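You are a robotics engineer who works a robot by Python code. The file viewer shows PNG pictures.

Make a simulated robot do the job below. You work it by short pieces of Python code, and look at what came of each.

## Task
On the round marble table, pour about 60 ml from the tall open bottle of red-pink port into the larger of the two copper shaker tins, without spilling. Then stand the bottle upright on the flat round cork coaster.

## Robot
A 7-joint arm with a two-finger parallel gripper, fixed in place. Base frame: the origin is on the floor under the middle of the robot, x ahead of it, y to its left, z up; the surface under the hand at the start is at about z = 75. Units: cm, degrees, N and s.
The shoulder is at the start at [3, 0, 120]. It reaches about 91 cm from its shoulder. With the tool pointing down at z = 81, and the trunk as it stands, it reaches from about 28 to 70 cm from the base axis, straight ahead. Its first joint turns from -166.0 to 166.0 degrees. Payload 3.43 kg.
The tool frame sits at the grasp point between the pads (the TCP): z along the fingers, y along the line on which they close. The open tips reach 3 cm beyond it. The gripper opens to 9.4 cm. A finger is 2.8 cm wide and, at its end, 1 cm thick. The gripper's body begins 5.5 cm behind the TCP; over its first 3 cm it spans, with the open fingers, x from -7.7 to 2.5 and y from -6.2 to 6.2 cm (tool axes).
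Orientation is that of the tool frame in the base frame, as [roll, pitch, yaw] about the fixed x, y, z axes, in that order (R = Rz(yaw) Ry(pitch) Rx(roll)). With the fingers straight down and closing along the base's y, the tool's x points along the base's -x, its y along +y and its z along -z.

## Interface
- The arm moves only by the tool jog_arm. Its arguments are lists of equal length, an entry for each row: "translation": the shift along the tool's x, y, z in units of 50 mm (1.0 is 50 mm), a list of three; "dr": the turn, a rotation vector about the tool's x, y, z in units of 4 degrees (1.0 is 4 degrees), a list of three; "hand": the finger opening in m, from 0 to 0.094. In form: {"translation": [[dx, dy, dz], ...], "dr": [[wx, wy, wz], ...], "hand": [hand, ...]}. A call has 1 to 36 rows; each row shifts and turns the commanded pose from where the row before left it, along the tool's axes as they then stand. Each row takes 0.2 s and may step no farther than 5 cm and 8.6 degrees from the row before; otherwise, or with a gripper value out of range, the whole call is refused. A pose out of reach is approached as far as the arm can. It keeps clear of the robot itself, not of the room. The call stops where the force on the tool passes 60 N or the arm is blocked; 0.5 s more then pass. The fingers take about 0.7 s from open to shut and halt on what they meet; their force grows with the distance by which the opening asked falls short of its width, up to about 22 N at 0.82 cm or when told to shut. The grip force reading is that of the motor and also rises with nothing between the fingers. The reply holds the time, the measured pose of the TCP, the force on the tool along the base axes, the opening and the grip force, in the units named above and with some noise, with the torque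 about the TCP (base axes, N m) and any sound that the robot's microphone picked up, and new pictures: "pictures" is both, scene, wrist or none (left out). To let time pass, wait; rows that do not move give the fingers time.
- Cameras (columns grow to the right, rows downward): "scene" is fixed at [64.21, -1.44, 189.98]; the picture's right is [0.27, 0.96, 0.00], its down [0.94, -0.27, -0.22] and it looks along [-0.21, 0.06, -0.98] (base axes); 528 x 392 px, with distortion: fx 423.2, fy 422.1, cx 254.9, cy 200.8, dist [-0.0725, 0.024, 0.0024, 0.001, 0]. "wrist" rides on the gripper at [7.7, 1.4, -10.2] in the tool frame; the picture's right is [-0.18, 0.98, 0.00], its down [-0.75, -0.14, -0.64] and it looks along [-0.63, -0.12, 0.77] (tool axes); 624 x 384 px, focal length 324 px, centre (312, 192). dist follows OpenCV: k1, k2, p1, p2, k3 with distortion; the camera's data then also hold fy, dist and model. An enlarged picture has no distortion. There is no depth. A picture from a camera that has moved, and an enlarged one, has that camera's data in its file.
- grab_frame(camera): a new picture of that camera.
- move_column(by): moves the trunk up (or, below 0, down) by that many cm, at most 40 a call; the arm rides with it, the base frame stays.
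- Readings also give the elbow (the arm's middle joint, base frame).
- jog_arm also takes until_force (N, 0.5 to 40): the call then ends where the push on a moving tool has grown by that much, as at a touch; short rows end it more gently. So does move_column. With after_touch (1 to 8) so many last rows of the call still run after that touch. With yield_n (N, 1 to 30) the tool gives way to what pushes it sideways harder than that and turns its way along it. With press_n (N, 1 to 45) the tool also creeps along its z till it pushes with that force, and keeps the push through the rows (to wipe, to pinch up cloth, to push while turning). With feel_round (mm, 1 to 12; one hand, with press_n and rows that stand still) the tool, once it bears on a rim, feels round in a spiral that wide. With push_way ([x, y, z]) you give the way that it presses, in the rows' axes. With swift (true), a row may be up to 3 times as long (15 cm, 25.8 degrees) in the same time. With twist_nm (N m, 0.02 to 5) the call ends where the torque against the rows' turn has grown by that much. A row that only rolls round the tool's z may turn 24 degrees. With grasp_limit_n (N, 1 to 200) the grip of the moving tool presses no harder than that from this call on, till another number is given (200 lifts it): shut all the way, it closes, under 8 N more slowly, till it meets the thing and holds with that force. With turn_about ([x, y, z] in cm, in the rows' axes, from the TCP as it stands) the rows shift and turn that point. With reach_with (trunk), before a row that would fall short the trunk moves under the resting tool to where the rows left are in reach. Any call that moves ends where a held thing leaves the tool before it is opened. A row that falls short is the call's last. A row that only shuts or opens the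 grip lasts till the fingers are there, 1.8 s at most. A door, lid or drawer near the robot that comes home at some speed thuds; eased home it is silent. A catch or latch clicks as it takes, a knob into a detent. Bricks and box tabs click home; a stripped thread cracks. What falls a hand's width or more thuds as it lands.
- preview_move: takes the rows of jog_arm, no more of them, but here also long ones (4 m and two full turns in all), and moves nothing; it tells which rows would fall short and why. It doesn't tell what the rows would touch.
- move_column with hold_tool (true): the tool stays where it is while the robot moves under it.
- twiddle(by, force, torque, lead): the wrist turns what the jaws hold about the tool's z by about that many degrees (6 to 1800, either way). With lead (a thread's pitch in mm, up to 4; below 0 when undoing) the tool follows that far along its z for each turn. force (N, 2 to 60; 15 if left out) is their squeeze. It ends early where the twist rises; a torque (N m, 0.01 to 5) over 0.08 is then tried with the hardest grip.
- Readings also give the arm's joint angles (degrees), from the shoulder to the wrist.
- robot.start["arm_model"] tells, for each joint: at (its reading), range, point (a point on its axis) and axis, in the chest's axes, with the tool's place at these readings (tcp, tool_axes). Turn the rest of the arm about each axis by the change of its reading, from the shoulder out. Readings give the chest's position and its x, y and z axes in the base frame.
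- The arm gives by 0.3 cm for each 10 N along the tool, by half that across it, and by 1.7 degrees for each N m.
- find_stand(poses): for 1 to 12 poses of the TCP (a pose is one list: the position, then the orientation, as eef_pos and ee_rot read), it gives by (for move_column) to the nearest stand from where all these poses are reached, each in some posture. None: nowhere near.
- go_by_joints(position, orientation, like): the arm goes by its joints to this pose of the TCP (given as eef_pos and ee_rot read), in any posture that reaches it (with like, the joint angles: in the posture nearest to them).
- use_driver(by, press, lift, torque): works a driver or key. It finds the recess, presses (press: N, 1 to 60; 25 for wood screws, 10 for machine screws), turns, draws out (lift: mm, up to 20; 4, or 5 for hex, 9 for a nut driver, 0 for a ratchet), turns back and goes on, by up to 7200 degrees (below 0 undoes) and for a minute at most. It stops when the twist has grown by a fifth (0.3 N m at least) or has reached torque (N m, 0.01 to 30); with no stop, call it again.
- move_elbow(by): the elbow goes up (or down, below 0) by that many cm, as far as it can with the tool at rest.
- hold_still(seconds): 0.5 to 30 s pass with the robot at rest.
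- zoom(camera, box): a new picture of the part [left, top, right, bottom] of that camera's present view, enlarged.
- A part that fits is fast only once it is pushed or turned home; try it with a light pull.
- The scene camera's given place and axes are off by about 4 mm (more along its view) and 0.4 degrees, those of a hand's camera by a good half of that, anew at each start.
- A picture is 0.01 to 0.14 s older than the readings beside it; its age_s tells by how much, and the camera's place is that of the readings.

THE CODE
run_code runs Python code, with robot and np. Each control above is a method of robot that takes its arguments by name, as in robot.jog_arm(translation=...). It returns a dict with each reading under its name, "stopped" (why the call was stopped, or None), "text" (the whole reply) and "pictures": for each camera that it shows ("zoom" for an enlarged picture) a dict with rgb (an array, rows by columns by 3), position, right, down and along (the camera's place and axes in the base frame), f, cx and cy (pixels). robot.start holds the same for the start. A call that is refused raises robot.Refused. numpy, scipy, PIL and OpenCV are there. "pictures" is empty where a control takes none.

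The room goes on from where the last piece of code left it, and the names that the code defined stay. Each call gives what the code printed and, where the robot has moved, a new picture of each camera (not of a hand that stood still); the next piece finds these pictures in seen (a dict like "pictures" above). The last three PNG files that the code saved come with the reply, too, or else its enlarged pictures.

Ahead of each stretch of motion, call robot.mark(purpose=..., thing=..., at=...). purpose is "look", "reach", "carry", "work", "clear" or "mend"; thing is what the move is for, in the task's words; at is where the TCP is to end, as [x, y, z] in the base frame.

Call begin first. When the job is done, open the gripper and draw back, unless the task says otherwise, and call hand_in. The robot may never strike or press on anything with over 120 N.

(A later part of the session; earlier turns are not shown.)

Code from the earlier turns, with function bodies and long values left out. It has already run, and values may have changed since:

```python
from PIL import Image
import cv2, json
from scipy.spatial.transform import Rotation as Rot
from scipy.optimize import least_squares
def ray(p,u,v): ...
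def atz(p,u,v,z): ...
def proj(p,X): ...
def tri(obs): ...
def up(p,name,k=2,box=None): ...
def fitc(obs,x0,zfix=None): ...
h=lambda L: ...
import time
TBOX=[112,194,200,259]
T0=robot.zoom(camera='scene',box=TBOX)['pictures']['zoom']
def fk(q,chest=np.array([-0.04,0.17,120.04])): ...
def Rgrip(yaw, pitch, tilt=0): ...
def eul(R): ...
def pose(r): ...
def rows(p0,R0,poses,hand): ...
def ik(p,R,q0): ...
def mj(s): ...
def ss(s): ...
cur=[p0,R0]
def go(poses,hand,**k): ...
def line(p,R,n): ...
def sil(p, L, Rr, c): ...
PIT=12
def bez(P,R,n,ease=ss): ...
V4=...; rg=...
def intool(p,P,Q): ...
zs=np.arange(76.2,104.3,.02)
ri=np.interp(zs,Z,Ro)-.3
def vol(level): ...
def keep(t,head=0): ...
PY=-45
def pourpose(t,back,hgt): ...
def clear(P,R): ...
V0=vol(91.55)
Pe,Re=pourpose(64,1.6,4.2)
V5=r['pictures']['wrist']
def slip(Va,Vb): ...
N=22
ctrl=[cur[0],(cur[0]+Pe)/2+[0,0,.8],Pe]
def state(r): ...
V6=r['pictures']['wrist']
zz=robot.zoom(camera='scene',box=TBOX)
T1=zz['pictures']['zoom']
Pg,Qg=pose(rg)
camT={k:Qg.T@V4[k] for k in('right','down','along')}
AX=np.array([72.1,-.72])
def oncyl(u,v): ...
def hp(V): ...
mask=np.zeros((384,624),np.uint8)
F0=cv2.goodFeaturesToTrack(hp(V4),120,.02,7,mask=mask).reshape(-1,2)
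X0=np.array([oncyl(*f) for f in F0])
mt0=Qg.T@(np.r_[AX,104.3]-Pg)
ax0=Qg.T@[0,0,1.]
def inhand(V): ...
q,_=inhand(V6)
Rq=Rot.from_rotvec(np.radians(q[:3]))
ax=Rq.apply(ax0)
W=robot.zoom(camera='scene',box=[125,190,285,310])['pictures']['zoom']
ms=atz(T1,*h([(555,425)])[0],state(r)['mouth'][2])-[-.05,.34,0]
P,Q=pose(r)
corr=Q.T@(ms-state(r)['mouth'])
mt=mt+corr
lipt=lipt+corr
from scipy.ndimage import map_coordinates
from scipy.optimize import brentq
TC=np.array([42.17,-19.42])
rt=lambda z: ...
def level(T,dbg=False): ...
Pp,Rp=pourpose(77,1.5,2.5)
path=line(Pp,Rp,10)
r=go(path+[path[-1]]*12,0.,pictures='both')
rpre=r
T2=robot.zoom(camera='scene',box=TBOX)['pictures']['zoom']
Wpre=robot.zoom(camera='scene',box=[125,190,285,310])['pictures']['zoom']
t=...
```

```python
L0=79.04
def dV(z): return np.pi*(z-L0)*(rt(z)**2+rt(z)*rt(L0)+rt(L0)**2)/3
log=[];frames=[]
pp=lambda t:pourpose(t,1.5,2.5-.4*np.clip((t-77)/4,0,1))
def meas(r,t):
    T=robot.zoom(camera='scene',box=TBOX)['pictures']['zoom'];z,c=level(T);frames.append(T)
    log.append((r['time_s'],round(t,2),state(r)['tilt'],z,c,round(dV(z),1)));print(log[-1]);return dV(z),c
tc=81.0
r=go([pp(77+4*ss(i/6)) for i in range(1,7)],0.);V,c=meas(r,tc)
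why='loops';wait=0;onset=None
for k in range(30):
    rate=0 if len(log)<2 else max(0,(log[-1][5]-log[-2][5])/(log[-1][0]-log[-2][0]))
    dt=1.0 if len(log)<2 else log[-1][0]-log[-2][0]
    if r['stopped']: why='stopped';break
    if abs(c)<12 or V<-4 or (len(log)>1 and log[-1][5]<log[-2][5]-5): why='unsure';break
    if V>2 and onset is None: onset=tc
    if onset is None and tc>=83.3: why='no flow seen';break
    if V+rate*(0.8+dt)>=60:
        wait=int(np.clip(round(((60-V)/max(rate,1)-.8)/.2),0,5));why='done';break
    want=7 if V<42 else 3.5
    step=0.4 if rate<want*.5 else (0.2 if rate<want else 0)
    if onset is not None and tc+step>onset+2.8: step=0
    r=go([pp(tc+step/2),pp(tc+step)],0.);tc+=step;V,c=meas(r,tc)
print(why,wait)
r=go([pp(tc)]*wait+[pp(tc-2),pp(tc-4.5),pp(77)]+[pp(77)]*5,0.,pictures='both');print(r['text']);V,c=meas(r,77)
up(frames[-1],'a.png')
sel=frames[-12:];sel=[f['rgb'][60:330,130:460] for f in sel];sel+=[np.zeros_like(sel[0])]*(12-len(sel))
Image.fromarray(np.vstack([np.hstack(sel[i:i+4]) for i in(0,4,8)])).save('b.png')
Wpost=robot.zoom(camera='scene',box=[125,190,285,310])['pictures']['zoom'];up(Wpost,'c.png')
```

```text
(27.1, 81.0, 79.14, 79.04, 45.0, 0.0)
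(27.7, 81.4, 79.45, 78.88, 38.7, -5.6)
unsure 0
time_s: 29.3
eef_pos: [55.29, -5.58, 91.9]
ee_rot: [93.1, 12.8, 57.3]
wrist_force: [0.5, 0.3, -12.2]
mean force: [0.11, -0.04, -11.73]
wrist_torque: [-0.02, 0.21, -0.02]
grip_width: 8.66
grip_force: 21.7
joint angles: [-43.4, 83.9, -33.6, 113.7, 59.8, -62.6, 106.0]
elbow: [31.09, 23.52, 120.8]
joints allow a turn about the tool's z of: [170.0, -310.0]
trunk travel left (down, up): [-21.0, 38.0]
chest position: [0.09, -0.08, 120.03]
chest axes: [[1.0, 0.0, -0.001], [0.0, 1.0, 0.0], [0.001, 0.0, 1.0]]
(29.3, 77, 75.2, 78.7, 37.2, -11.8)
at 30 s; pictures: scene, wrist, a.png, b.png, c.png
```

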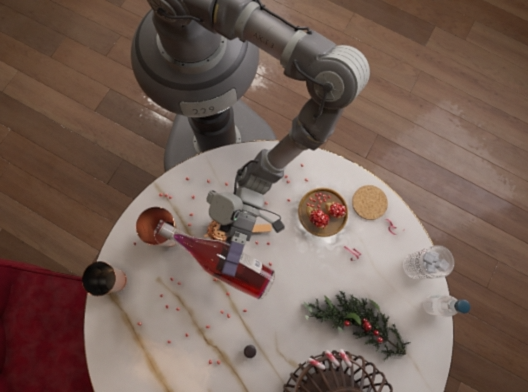

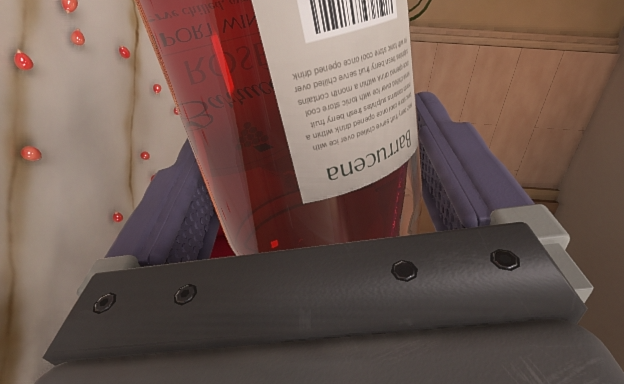

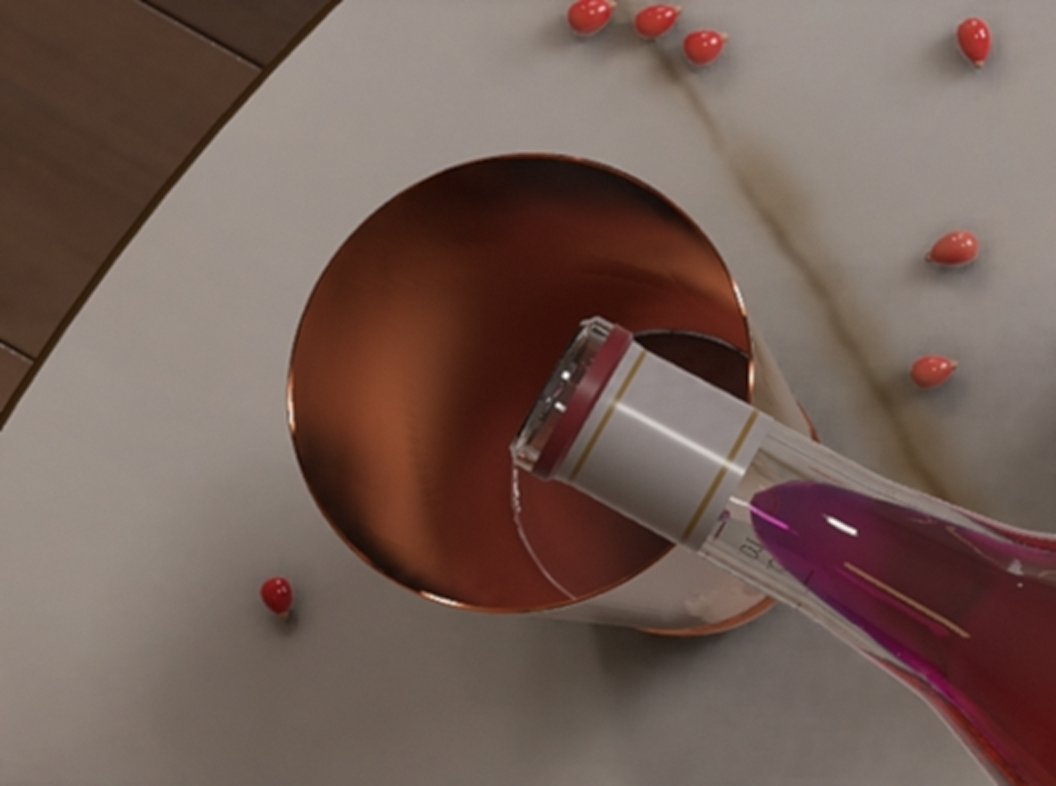

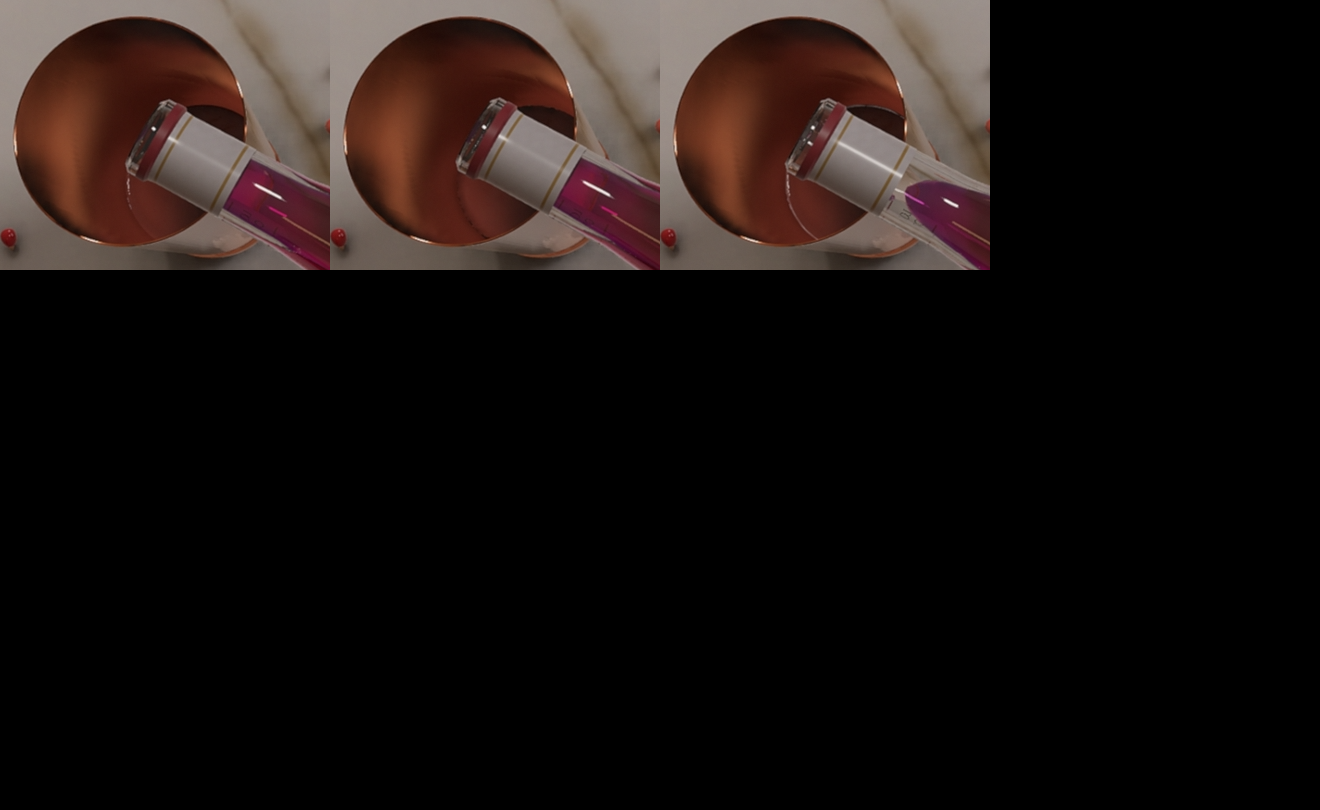

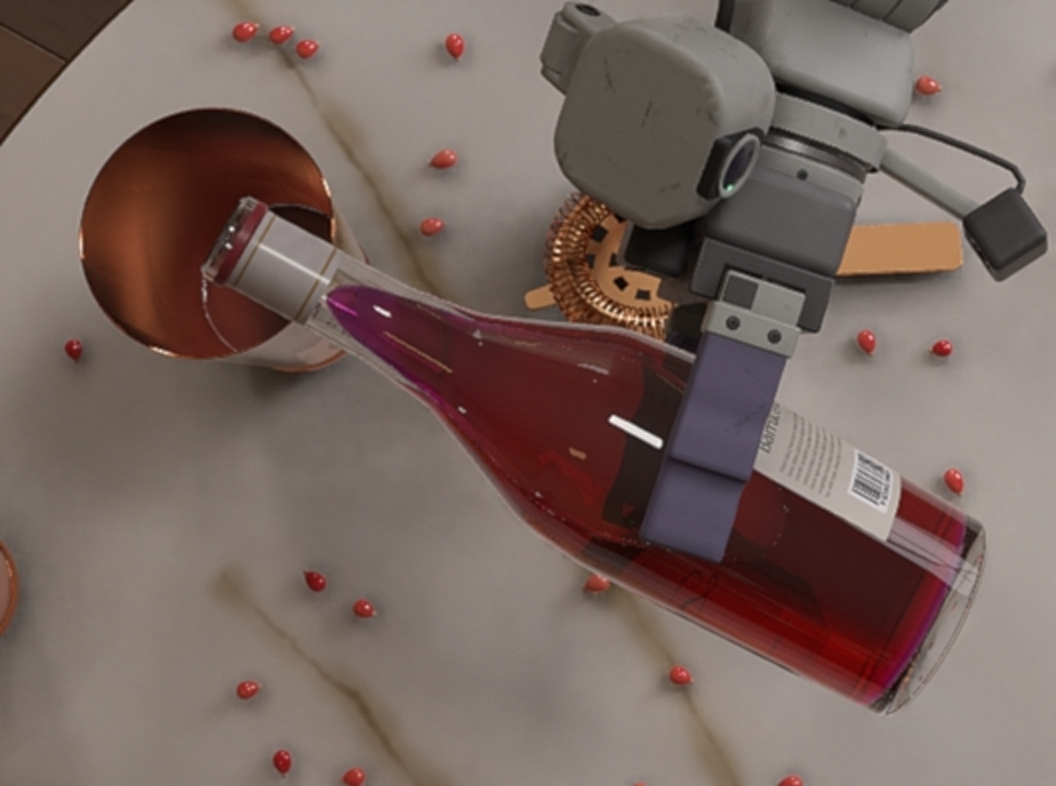

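```python
T3=robot.zoom(camera='scene',box=TBOX)['pictures']['zoom']
fs=[T2]+frames+[T3]
top=np.hstack([cv2.resize(f['rgb'][140:195,305:385],None,fx=4,fy=4,interpolation=cv2.INTER_CUBIC) for f in fs])
lef=np.hstack([cv2.resize(f['rgb'][160:305,230:310],None,fx=4,fy=4,interpolation=cv2.INTER_CUBIC) for f in fs])
Image.fromarray(np.clip(np.vstack([top,lef])*1.7,0,255).astype(np.uint8)).save('a.png')
ZZ=np.arange(77.5,83,.04);an=np.radians(np.arange(90,360,1.))
GR=np.array([proj(T0,np.c_[TC[0]+rt(z)*np.cos(an),TC[1]+rt(z)*np.sin(an),np.full(len(an),z)]) for z in ZZ]).astype(np.float32)
unw=lambda T:cv2.remap(T['rgb'].astype(np.float32),GR[...,0],GR[...,1],cv2.INTER_LINEAR)
Image.fromarray(cv2.resize(np.clip(np.vstack([unw(f)[::-1] for f in fs])*1.7,0,255).astype(np.uint8),None,fx=4,fy=1)).save('b.png')
mT=(GR[...,0]>325)&(GR[...,0]<364)&(GR[...,1]<200);mL=(GR[...,1]>245)&(GR[...,1]<290)&(GR[...,0]<300)
prof=lambda T,m:(unw(T)*m[...,None]).sum(1)/m.sum(1)[:,None]
sl=slice(15,65,3);print(ZZ[sl])
for m in(mT,mL):
  for f in fs:
    p=prof(f,m);print('R',p[sl,0].round().astype(int));print('B',p[sl,2].round().astype(int))
  print()
```

```text
[78.1  78.22 78.34 78.46 78.58 78.7  78.82 78.94 79.06 79.18 79.3  79.42
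 79.54 79.66 79.78 79.9  80.02]
R [33 32 31 30 30 31 36 46 63 76 84 86 88 88 89 90 90]
B [12 12 11 10  8  6  6  9 17 22 24 23 22 22 22 22 22]
R [33 32 31 30 30 31 36 47 63 76 84 86 87 88 89 89 89]
B [12 12 11 10  8  6  6  9 16 22 24 23 22 21 22 22 22]
R [33 32 32 33 36 42 52 65 75 81 84 85 86 87 87 88 88]
B [14 13 13 12 12 12 16 20 22 23 22 21 21 21 21 21 21]
R [32 31 31 35 43 57 70 76 75 76 80 84 86 87 88 89 89]
B [12 11 13 17 25 38 46 46 37 29 25 23 22 22 22 22 22]
R [33 31 32 35 43 57 69 75 75 76 80 84 86 87 88 89 89]
B [12 12 13 17 25 37 46 46 36 29 24 23 22 22 22 22 22]

R [88 88 88 88 93 98 95 92 88 84 80 79 80 81 82 83 84]
B [29 29 29 30 35 41 38 35 32 28 23 20 21 21 21 22 22]
R [88 88 88 88 92 97 95 92 88 84 80 79 80 81 82 83 84]
B [29 29 29 30 35 41 38 35 32 28 23 21 21 21 21 22 22]
R [83 81 78 76 73 71 70 70 71 72 74 76 77 79 80 81 82]
B [26 25 24 23 22 20 19 18 18 18 19 19 20 20 21 21 22]
R [ 88  87  87  88  96 109 117 115 103  89  79  77  79  81  82  83  84]
B [29 29 30 33 43 59 69 67 55 39 26 21 21 21 21 22 22]
R [ 88  88  87  89  96 109 116 114 103  89  79  77  79  81  82  83  84]
B [29 29 30 33 43 59 68 66 54 38 25 20 21 21 21 22 22]
at 30 s; pictures: a.png, b.png
```

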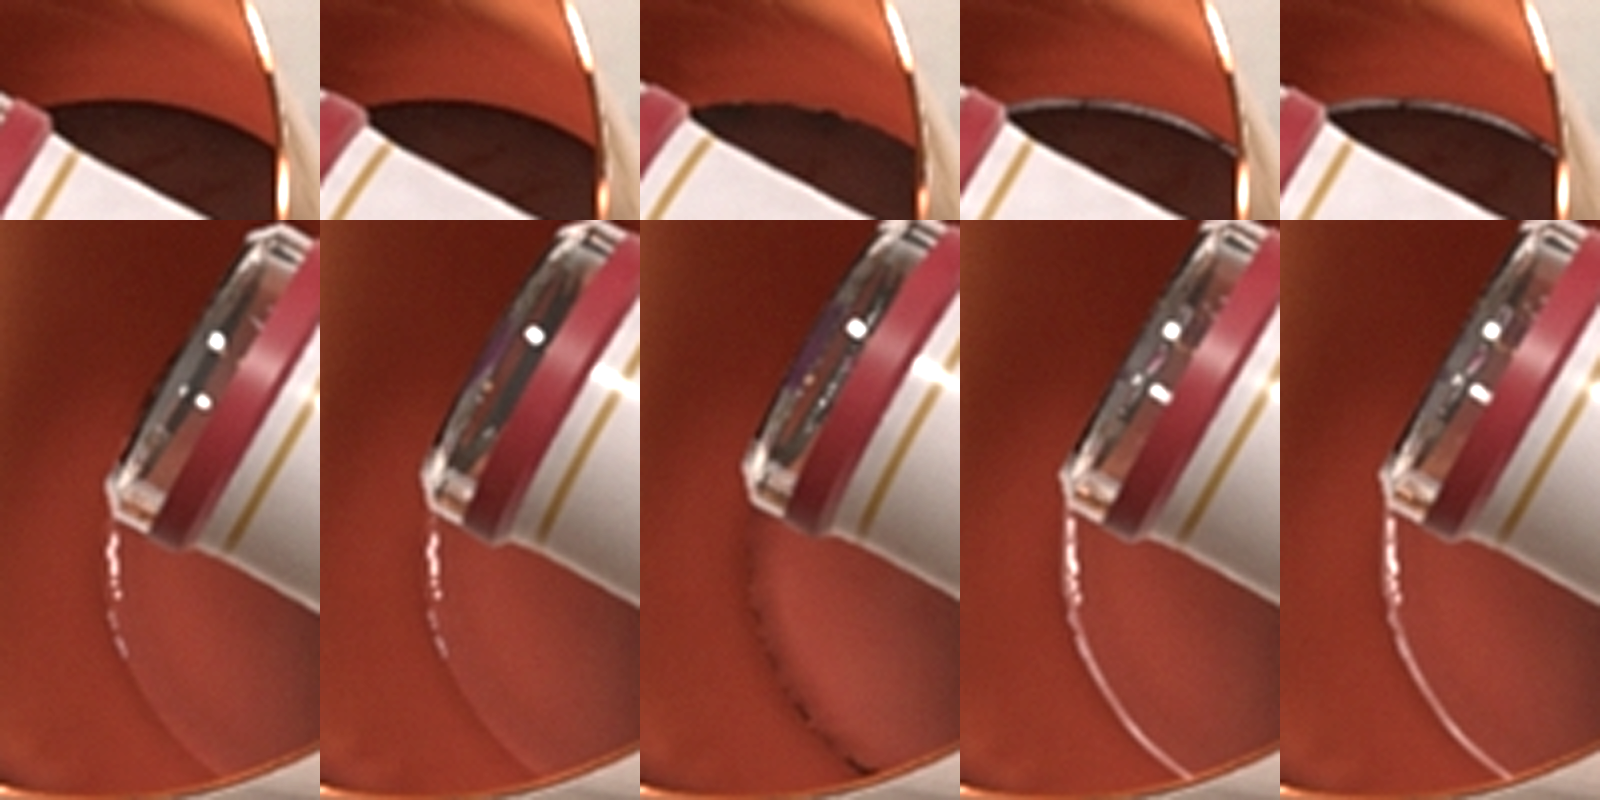

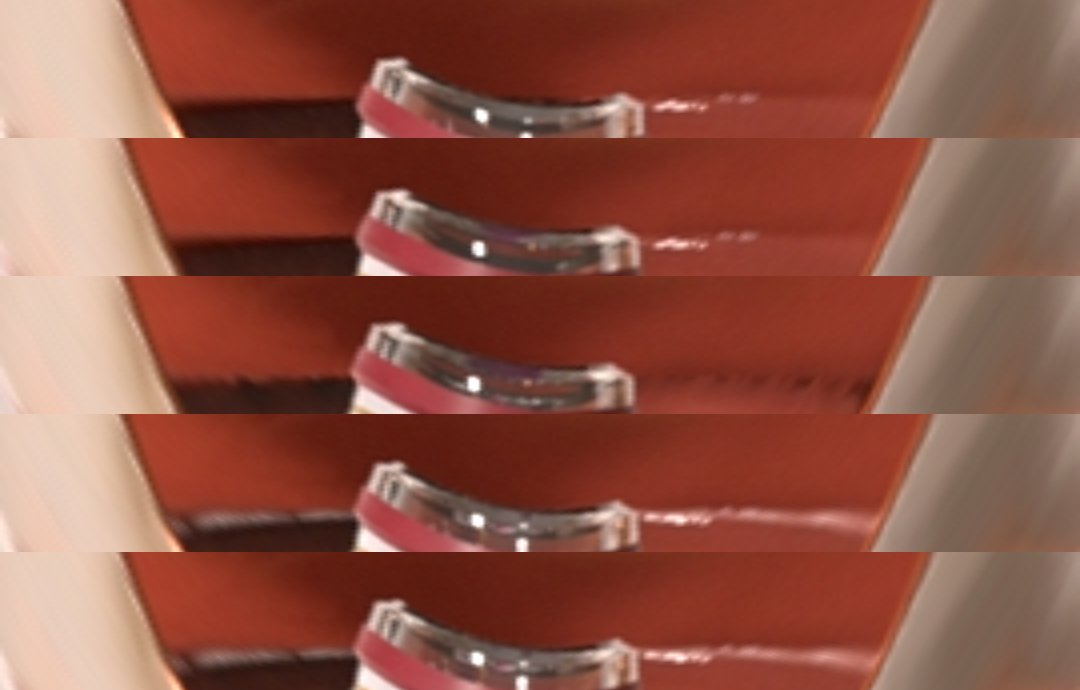

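```python
def level(T):
    p=prof(T,mT);d=p[:,0]-p[:,2];n=8
    sc=np.array([d[i:i+n].mean()-d[i-n:i].mean() for i in range(18,len(d)-18)]);k=18+int(np.argmax(sc))
    lo=d[k-17:k-11].mean();hi=d[k+11:k+17].mean();w=(d[k-11:k+11]-lo)/(hi-lo)
    return round(float(ZZ[k+11]-.02-w.sum()*.04),3),round(float(hi-lo),1)
print([level(f) for f in [T0,T1]+fs])
L0=level(T2)[0]
log=[];frames=[]
tc=81.7
r=go([pp(77+(tc-77)*ss(i/6)) for i in range(1,7)],0.);V,c=meas(r,tc)
why='loops';wait=0;bad=0
for k in range(40):
    A=np.array([(l[0],l[5]) for l in log if l[4]>12][-4:])
    if len(A)>=3:
        rate,Vf=np.polyfit(A[:,0]-log[-1][0],A[:,1],1);rate=max(rate,0)
    else: rate,Vf=0,V
    Vf+=5
    if r['stopped']: why='stopped';break
    bad=bad+1 if c<=12 else 0
    if bad>=3 or (k>=9 and Vf<12): why='unsure';break
    if Vf+rate*(0.7+.6)>=60:
        wait=int(np.clip(round(((60-Vf)/max(rate,1)-.7)/.2),0,3));why='done';break
    want=7 if Vf<40 else 3
    step=0.2 if rate<want else 0
    if tc>82.75: step=0.1 if (rate<2.5 and tc<84) else 0
    r=go([pp(tc+step/2),pp(tc+step)],0.);tc+=step;V,c=meas(r,tc)
print(why,wait,rate,Vf)
r=go([pp(tc)]*wait+[pp(tc-2),pp(tc-4.5),pp(77)]+[pp(77)]*10,0.,pictures='both');print(r['text']);V,c=meas(r,77)
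print(inhand(r['pictures']['wrist']))
up(frames[-1],'a.png')
sel=frames[::-1][::max(1,int(np.ceil(len(frames)/12)))][::-1];sel=[f['rgb'][60:330,130:460] for f in sel];sel+=[np.zeros_like(sel[0])]*(12-len(sel))
Image.fromarray(np.vstack([np.hstack(sel[i:i+4]) for i in(0,4,8)])).save('b.png')
Wpost=robot.zoom(camera='scene',box=[125,190,285,310])['pictures']['zoom'];up(Wpost,'c.png')
```

```text
[(79.022, 46.1), (79.034, 46.4), (79.021, 45.1), (79.016, 45.1), (78.896, 44.7), (79.109, 47.2), (79.108, 47.2)]
(31.0, 81.7, 79.84, 79.107, 46.9, 3.0)
(31.5, 81.9, 80.25, 79.382, 12.8, 12.7)
(32.1, 82.1, 80.25, 79.453, 11.7, 15.2)
(32.8, 82.3, 80.55, 79.572, 13.2, 19.5)
(33.2, 82.3, 80.55, 79.655, 12.1, 22.5)
(33.7, 82.3, 80.55, 79.714, 14.0, 24.6)
(34.5, 82.5, 80.86, 79.837, 13.6, 29.0)
(35.0, 82.7, 80.86, 79.921, 13.7, 32.1)
(35.6, 82.9, 81.17, 80.04, 14.0, 36.4)
(36.0, 82.9, 81.27, 80.068, 14.2, 37.5)
(36.5, 82.9, 81.27, 80.225, 16.1, 43.3)
(37.0, 82.9, 81.27, 80.194, 15.7, 42.1)
(37.5, 82.9, 81.27, 80.307, 16.4, 46.3)
(38.0, 82.9, 81.27, 80.375, 18.2, 48.8)
(38.5, 82.9, 81.27, 80.441, 18.7, 51.3)
done 0 6.019999999999967 56.63999999999997
time_s: 41.2
eef_pos: [55.26, -5.46, 91.89]
ee_rot: [93.1, 12.7, 57.4]
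wrist_force: [0.3, 1.4, -12.0]
mean force: [0.0, -0.06, -11.31]
wrist_torque: [-0.07, 0.2, 0.02]
grip_width: 8.66
grip_force: 21.8
joint angles: [-43.7, 84.3, -33.9, 113.4, 60.2, -62.3, 106.1]
elbow: [30.72, 23.76, 120.58]
joints allow a turn about the tool's z of: [170.0, -310.0]
trunk travel left (down, up): [-21.0, 38.0]
chest position: [0.06, 0.05, 120.07]
chest axes: [[1.0, 0.0, -0.001], [0.0, 1.0, 0.0], [0.001, 0.0, 1.0]]
(41.2, 77, 75.3, 80.555, 14.6, 55.6)
(array([ 1.23,  1.3 , -1.45,  0.11, -0.02,  0.06]), np.float64(0.06831240943550654))
at 42 s; pictures: scene, wrist, a.png, b.png, c.png
```

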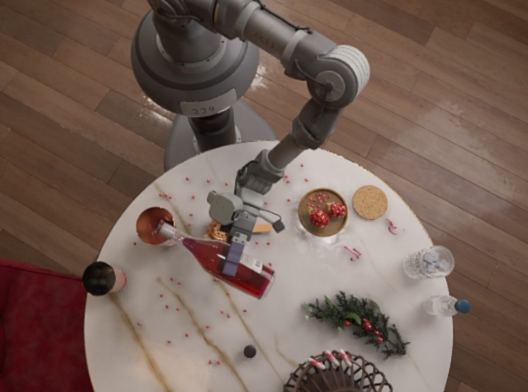

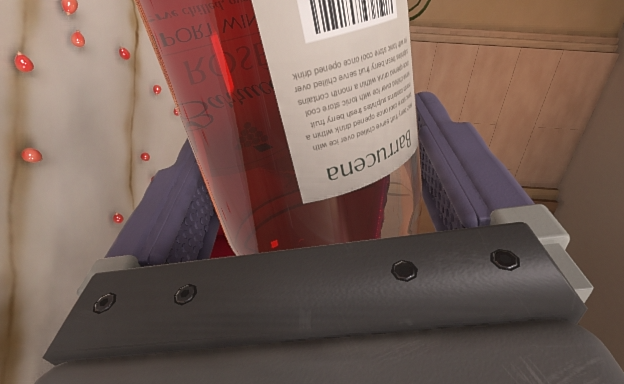

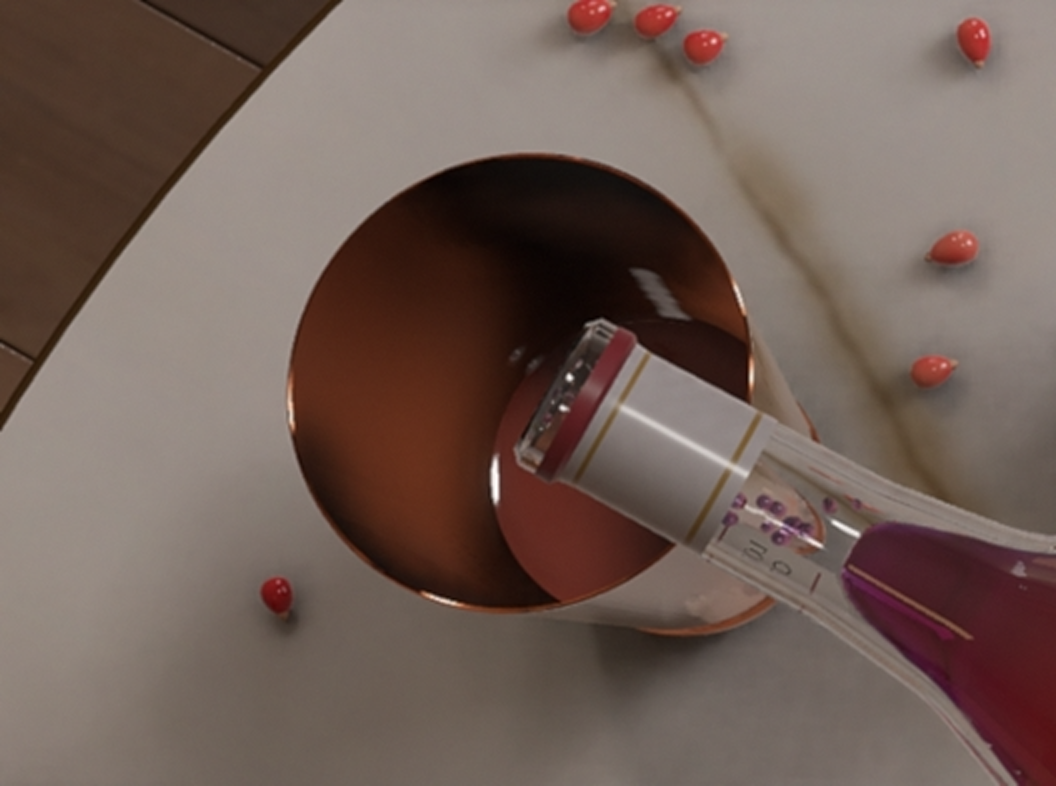

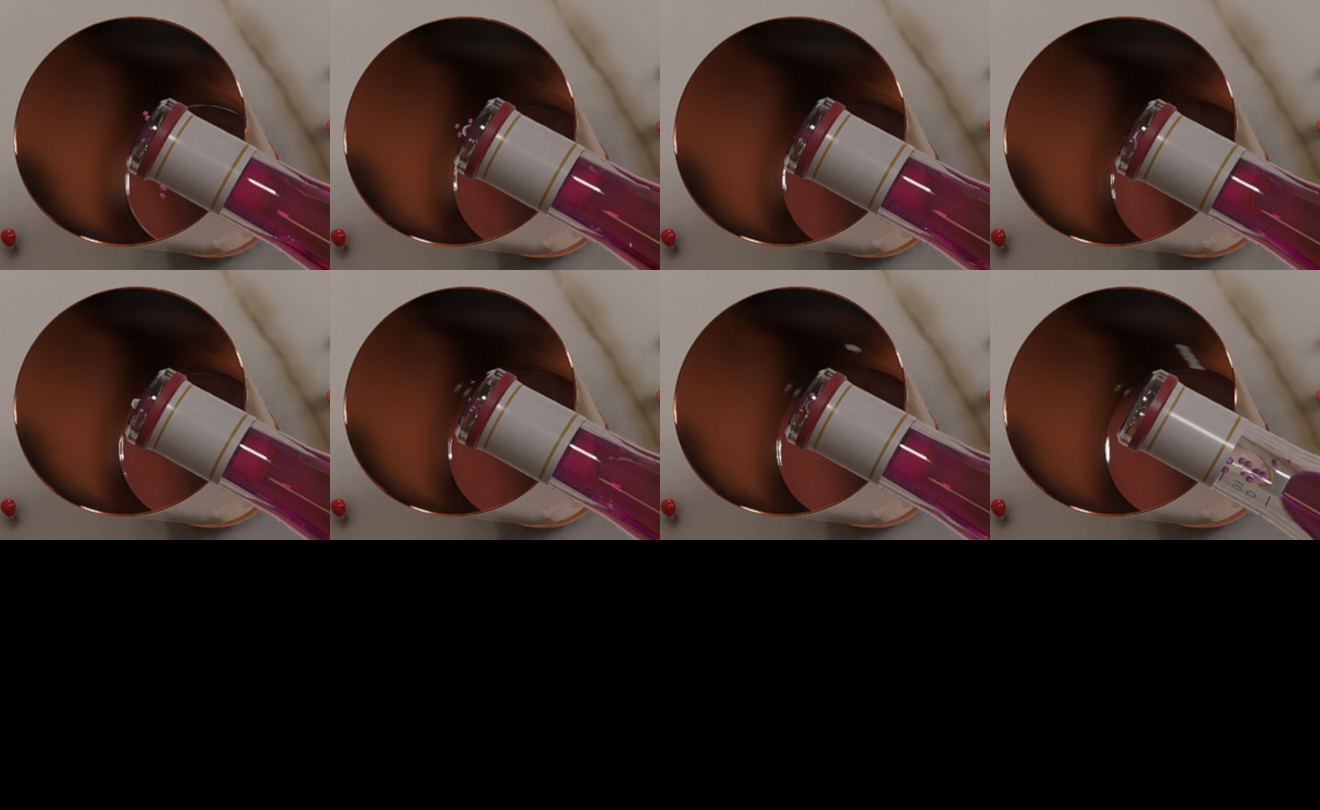

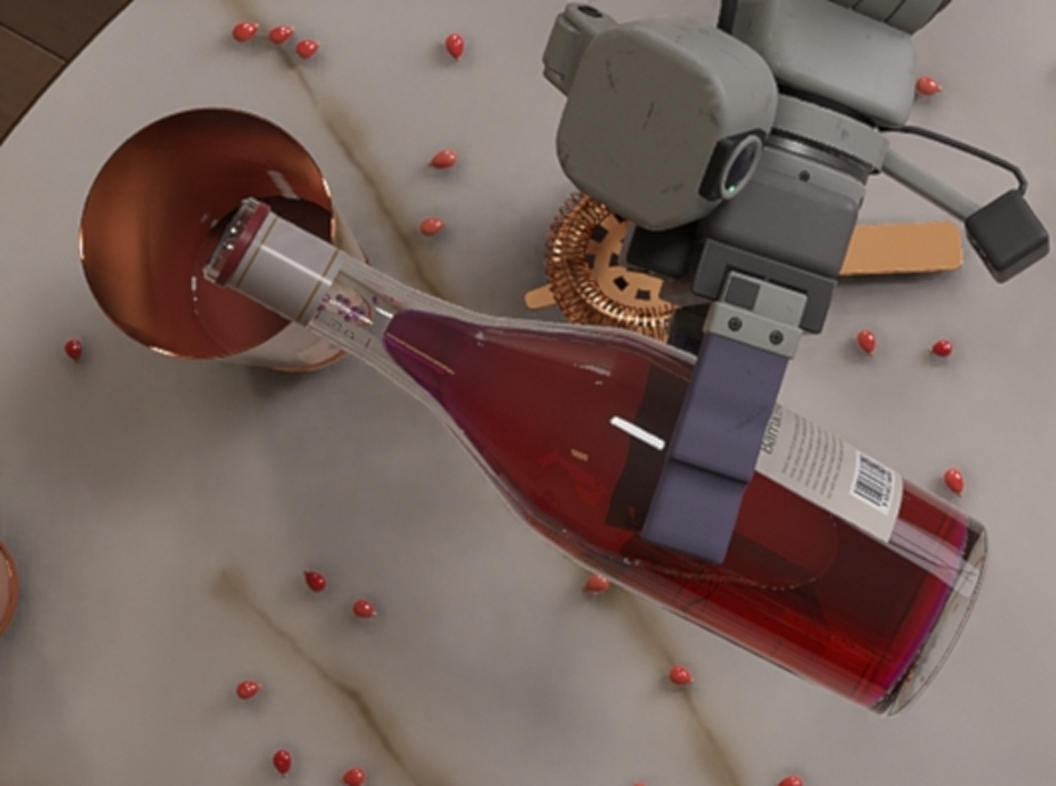

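```python
T4=robot.zoom(camera='scene',box=TBOX)['pictures']['zoom'];up(T4,'a.png');print(level(T4),dV(level(T4)[0]))
fs=[T2,T3,frames[-1],T4]
Image.fromarray(cv2.resize(np.clip(np.vstack([unw(f)[::-1] for f in fs])*1.7,0,255).astype(np.uint8),None,fx=4,fy=1.5)).save('b.png')
sl=slice(24,100,3);print(ZZ[sl])
np.set_printoptions(linewidth=200)
for m in(mT,mL):
  for f in fs:
    p=prof(f,m);print('R',p[sl,0].round().astype(int));print('B',p[sl,2].round().astype(int))
  print()
a=rpre['pictures']['wrist']['rgb'][100:260,320:440];b=r['pictures']['wrist']['rgb'][100:260,320:440]
Image.fromarray(cv2.resize(np.hstack([a,b]),None,fx=5,fy=5,interpolation=cv2.INTER_CUBIC)).save('c.png')
for dv in(0,30,40,50,60,70):
    t=75.25;hd=brentq(lambda x:keep(t,x)-V0+dv,-12,2);tt=np.radians(t)
    c=((104.3-zs)*np.cos(tt)-ri[-1]*np.sin(tt)+hd)/np.sin(tt);print(dv,round(hd,2),'front',round(104.3-zs[c>-ri].max(),2),'bubble',round(104.3-zs[c<ri].min(),2))
```

```text
(80.39, 36.4) 49.37996210726354
[78.46 78.58 78.7  78.82 78.94 79.06 79.18 79.3  79.42 79.54 79.66 79.78
 79.9  80.02 80.14 80.26 80.38 80.5  80.62 80.74 80.86 80.98 81.1  81.22
 81.34 81.46]
R [30 30 31 36 46 63 76 84 86 88 88 89 90 90 90 90 90 90 90 90 90 89 90 89 88 89]
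B [10  8  6  6  9 17 22 24 23 22 22 22 22 22 22 22 22 22 22 22 22 22 22 22 22 22]
R [35 43 57 69 75 75 76 80 84 86 87 88 89 89 88 89 89 89 89 89 89 89 89 88 88 88]
B [17 25 37 46 46 36 29 24 23 22 22 22 22 22 22 22 22 22 21 21 22 21 21 21 21 21]
R [40 39 38 38 37 37 36 35 35 35 34 34 34 37 45 55 62 67 67 67 67 66 68 68 69 71]
B [16 15 15 14 14 14 13 13 13 13 13 12 12 16 23 31 36 39 38 35 33 31 31 31 31 32]
R [39 38 37 37 36 36 35 34 33 33 31 31 33 39 50 64 76 86 91 92 92 92 93 94 94 94]
B [14 14 14 14 14 14 13 13 12 12 11 10 11 16 23 31 37 41 41 38 36 34 34 34 34 34]

R [88 93 98 95 92 88 84 80 79 80 81 82 83 84 85 85 86 86 86 86 86 86 86 86 86 86]
B [30 35 41 38 35 32 28 23 20 21 21 21 22 22 22 23 23 23 23 23 23 23 23 23 23 22]
R [ 89  96 109 116 114 103  89  79  77  79  81  82  83  84  84  85  85  86  86  86  86  86  86  85  85  85]
B [33 43 59 68 66 54 38 25 20 21 21 21 22 22 22 22 22 23 23 23 22 22 22 22 22 22]
R [ 95  95  95  94  94  94  93  93  92  92  92  91  91  96 100 105 100  82  56  42  38  39  39  41  42  43]
B [33 33 33 32 32 32 32 31 31 31 31 31 32 40 46 55 55 42 22 11 11 12 13 13 13 14]
R [92 91 91 90 90 90 89 89 89 89 89 89 90 94 94 92 90 86 82 80 80 81 83 84 84 85]
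B [30 30 29 29 29 29 29 29 29 29 30 30 31 35 36 34 32 29 24 21 21 21 22 22 22 22]

0 -1.05 front 4.08 bubble 22.94
30 -1.4 front 5.32 bubble 24.3
40 -1.51 front 5.7 bubble 24.74
50 -1.62 front 6.06 bubble 25.16
60 -1.73 front 6.4 bubble 25.56
70 -1.83 front 6.68 bubble 25.96
at 42 s; pictures: a.png, b.png, c.png
```

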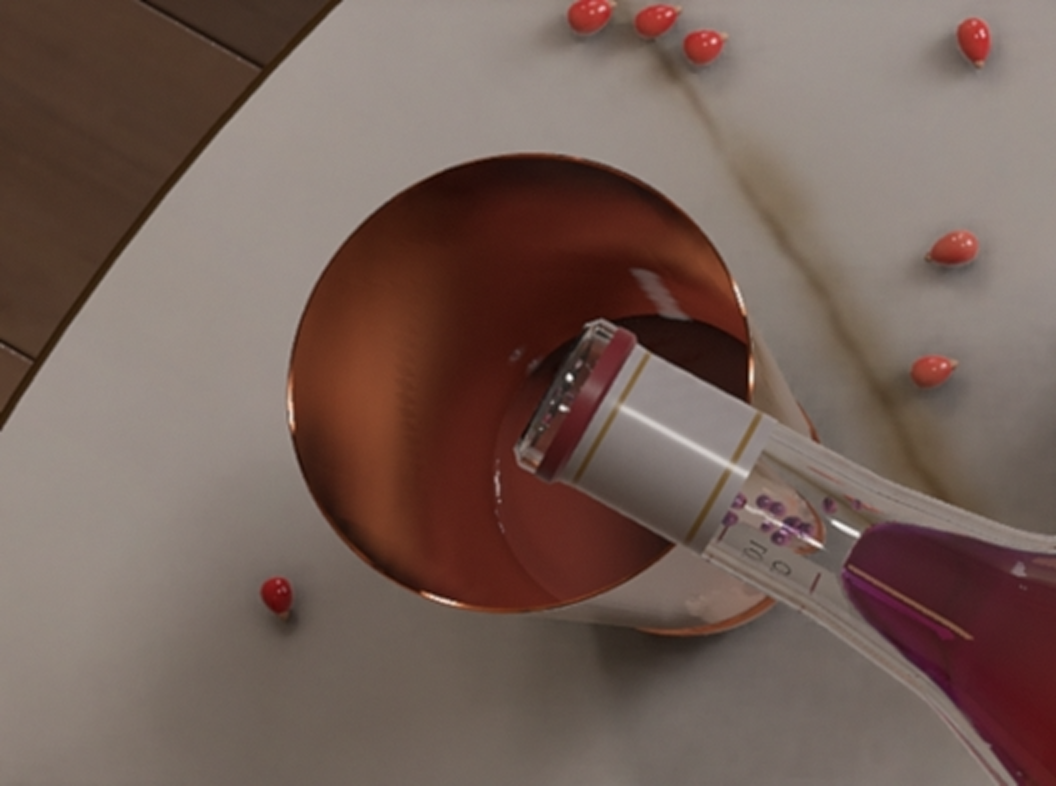

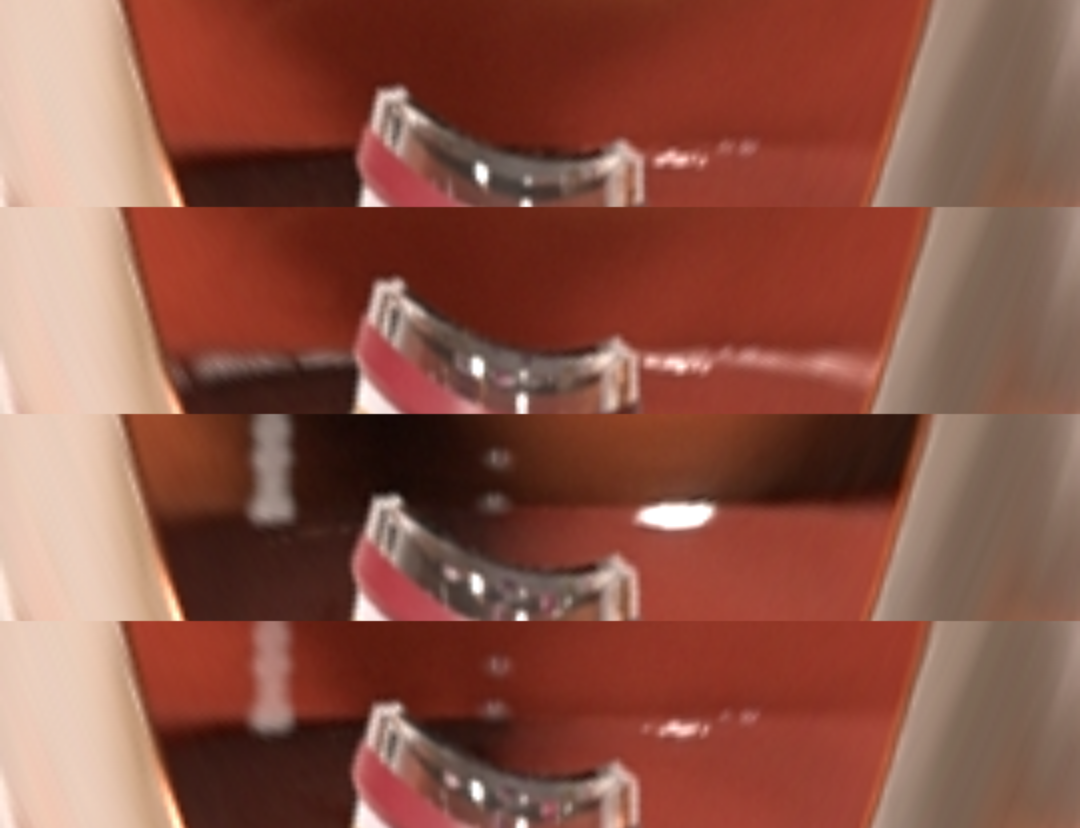

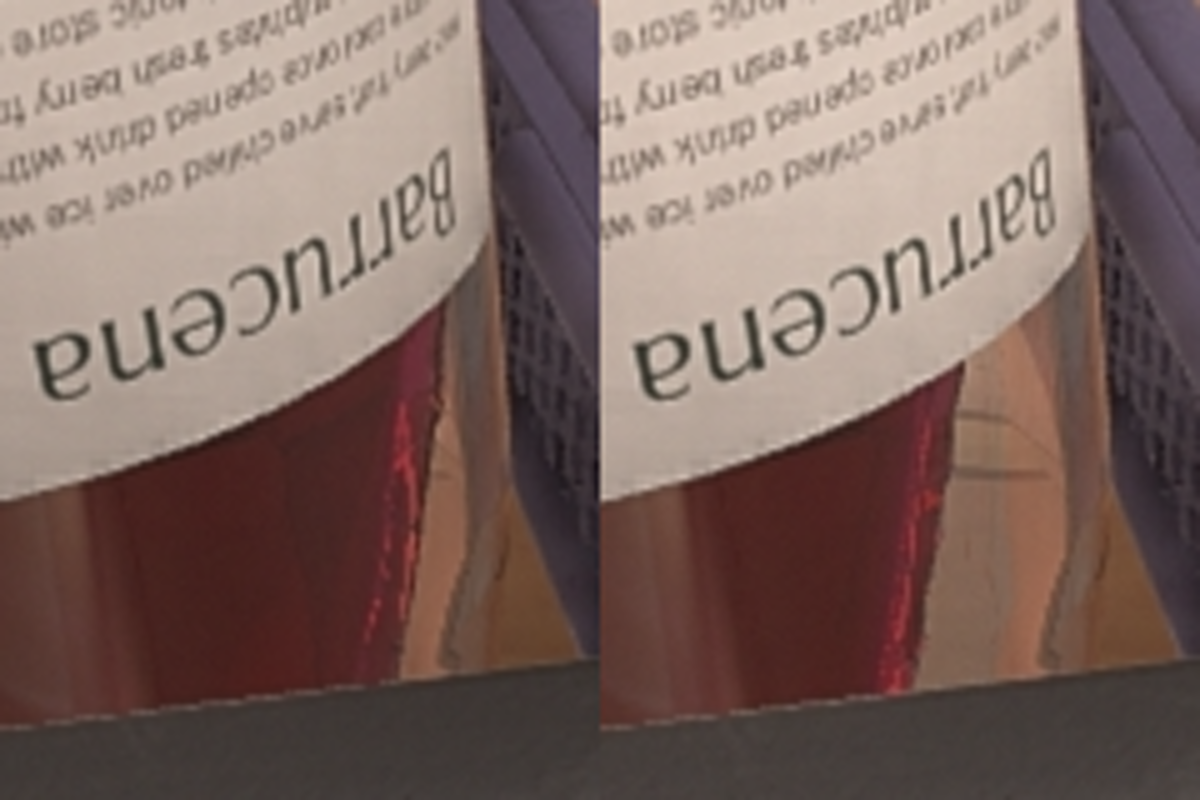

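```python
def wall_level(rr,V=None,refr=True):
    V=V or rr['pictures']['wrist'];P,Q=pose(rr);q,_=inhand(V);Rq=Rot.from_rotvec(np.radians(q[:3]))
    m=Rq.apply(mt0)+q[3:];a=Rq.apply(ax0);out=[]
    g=V['rgb'][...,1].astype(float)
    def hit(o,d,R):
        op=o-m-a*((o-m)@a);dp=d-a*(d@a);A=dp@dp;B=2*op@dp;C=op@op-R*R;t=(-B-np.sqrt(B*B-4*A*C))/(2*A);X=o+t*d;n=X-m-a*((X-m)@a);return X,n/np.linalg.norm(n)
    for v in range(200,232,4):
        row=g[v,370:420];k=np.argmax(row>62);u=370+k-(row[k]-62)/(row[k]-row[k-1])
        o,d=ray(camT,u,v)
        if refr:
            o,n=hit(o,d,4.13);e=1/1.5;ci=-n@d;d=e*d+(e*ci-np.sqrt(1-e*e*(1-ci*ci)))*n
        X,_=hit(o,d,3.82);A=Q@a;t=np.degrees(np.arccos(A[2]))
        hd=(Q@(X-m))[2]+ri[-1]*np.sin(np.radians(t));out.append((u,hd,keep(t,hd)))
    return np.mean(out,0)
Vn=robot.grab_frame(camera='wrist')['pictures']['wrist']
for rf in(True,False): print(wall_level(rpre,None,rf),wall_level(r,None,rf),wall_level(r,Vn,rf),V0)
liq1=h([(745,343),(715,325),(660,314),(620,319),(560,346),(520,386),(500,430),(494,480),(503,532),(525,572),(558,602)])
for z in (80,80.5,81): print(z,fitc([(T4,liq1)],[42,-20,3,76],z))
```

```text
[400.27  -0.86 693.44] [384.99  -1.38 648.58] [383.5   -1.43 644.11] 677.2566139326858
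[400.27  -0.64 709.5 ] [384.99  -1.24 660.77] [383.5   -1.3  656.01] 677.2566139326858
80 (array([ 42.13, -19.48,   3.48]), np.float64(0.03605547949680998))
80.5 (array([ 42.23, -19.4 ,   3.47]), np.float64(0.03589156123264603))
81 (array([ 42.33, -19.32,   3.45]), np.float64(0.03572764307117371))
at 42 s; pictures: none, as the robot has not moved
```

```python
log=[];frames=[];tc=82.9
r=go([pp(77+(tc-77)*ss(i/7)) for i in range(1,8)],0.);V,c=meas(r,tc);t0=r['time_s']
while True:
    Vc=V-(6.2 if c<26 else 0);el=r['time_s']-t0
    if r['stopped'] or el>2.9 or (Vc>=55.8 and el>1.0): break
    r=go([pp(tc)]*2,0.);V,c=meas(r,tc)
r=go([pp(tc-2),pp(tc-4.5),pp(77)]+[pp(77)]*10,0.,pictures='both');print(r['text']);V,c=meas(r,77)
print(wall_level(r),wall_level(r,None,False))
```

```text
(44.2, 82.9, 81.09, 80.614, 16.1, 57.8)
(44.7, 82.9, 81.09, 80.566, 15.2, 56.0)
(45.2, 82.9, 81.09, 80.596, 15.0, 57.1)
(45.7, 82.9, 81.09, 80.602, 15.5, 57.3)
(46.2, 82.9, 81.09, 80.625, 16.6, 58.2)
(46.7, 82.9, 81.09, 80.632, 15.9, 58.5)
(47.2, 82.9, 81.09, 80.629, 15.8, 58.3)
time_s: 49.9
eef_pos: [55.26, -5.59, 91.71]
ee_rot: [93.0, 12.4, 57.4]
wrist_force: [-0.2, 0.1, -11.5]
mean force: [0.11, 0.06, -11.47]
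wrist_torque: [-0.1, 0.19, 0.0]
grip_width: 8.66
grip_force: 21.9
joint angles: [-43.4, 84.2, -33.6, 113.4, 60.0, -62.6, 106.3]
elbow: [30.74, 23.84, 120.73]
joints allow a turn about the tool's z of: [170.0, -310.0]
trunk travel left (down, up): [-21.0, 38.0]
chest position: [0.06, 0.05, 120.07]
chest axes: [[1.0, 0.0, -0.001], [0.0, 1.0, 0.0], [0.001, 0.0, 1.0]]
(49.9, 77, 75.61, 80.494, 39.5, 53.3)
[384.3   -1.3  647.78] [384.3   -1.17 659.93]
at 50 s; pictures: scene, wrist, 096_zoom.png, 098_zoom.png, 100_zoom.png
```

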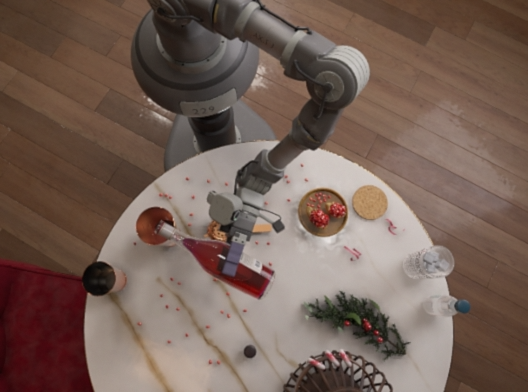

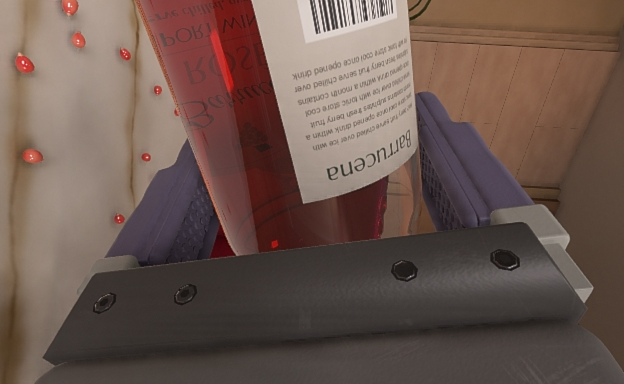

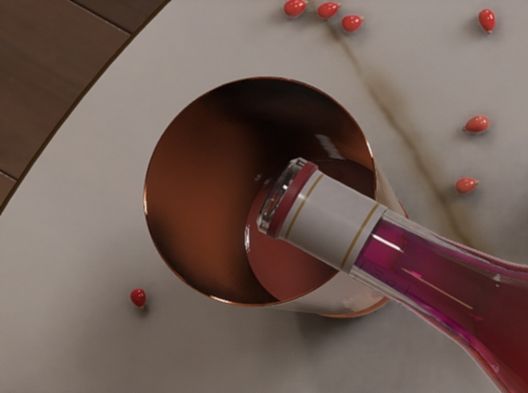

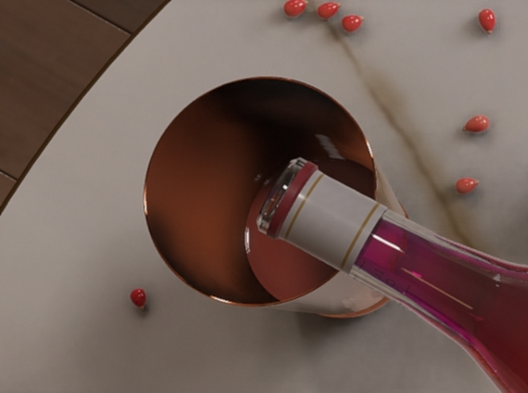

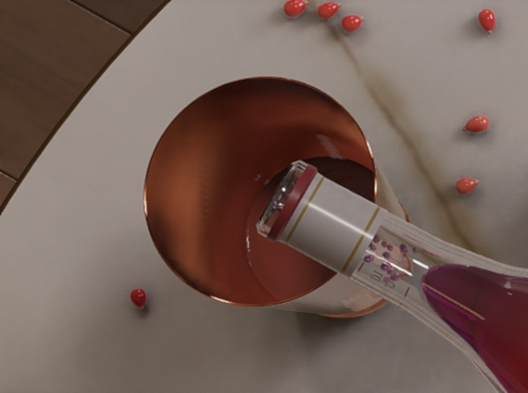

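```python
T5=robot.zoom(camera='scene',box=TBOX)['pictures']['zoom'];up(T5,'a.png');print(level(T5),dV(level(T5)[0]))
Vn=robot.grab_frame(camera='wrist')['pictures']['wrist']
for rf in(True,False): print(wall_level(rpre,None,rf)-wall_level(r,Vn,rf))
print(ZZ[sl])
for m in(mT,mL):
  for f in (T2,T4,T5):
    p=prof(f,m);print('R',p[sl,0].round().astype(int));print('B',p[sl,2].round().astype(int))
```

```text
(80.491, 39.2) 53.154416177027734
[16.31  0.45 46.71]
[16.31  0.54 50.69]
[78.46 78.58 78.7  78.82 78.94 79.06 79.18 79.3  79.42 79.54 79.66 79.78 79.9  80.02 80.14 80.26 80.38 80.5  80.62 80.74 80.86 80.98 81.1  81.22 81.34 81.46]
R [30 30 31 36 46 63 76 84 86 88 88 89 90 90 90 90 90 90 90 90 90 89 90 89 88 89]
B [10  8  6  6  9 17 22 24 23 22 22 22 22 22 22 22 22 22 22 22 22 22 22 22 22 22]
R [39 38 37 37 36 36 35 34 33 33 31 31 33 39 50 64 76 86 91 92 92 92 93 94 94 94]
B [14 14 14 14 14 14 13 13 12 12 11 10 11 16 23 31 37 41 41 38 36 34 34 34 34 34]
R [39 39 38 38 37 36 36 35 35 34 33 33 32 33 38 46 58 71 80 86 88 89 90 91 91 92]
B [14 14 14 14 14 14 13 13 13 12 12 11 10 10 12 17 23 28 31 31 30 29 28 28 28 29]
R [88 93 98 95 92 88 84 80 79 80 81 82 83 84 85 85 86 86 86 86 86 86 86 86 86 86]
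B [30 35 41 38 35 32 28 23 20 21 21 21 22 22 22 23 23 23 23 23 23 23 23 23 23 22]
R [92 91 91 90 90 90 89 89 89 89 89 89 90 94 94 92 90 86 82 80 80 81 83 84 84 85]
B [30 30 29 29 29 29 29 29 29 29 30 30 31 35 36 34 32 29 24 21 21 21 22 22 22 22]
R [92 92 91 91 91 90 90 89 89 89 89 89 89 91 94 95 92 89 86 81 79 80 81 82 83 84]
B [30 30 29 30 29 29 29 29 29 30 30 30 30 32 35 37 34 32 28 24 21 21 21 22 22 22]
at 50 s; pictures: a.png
```

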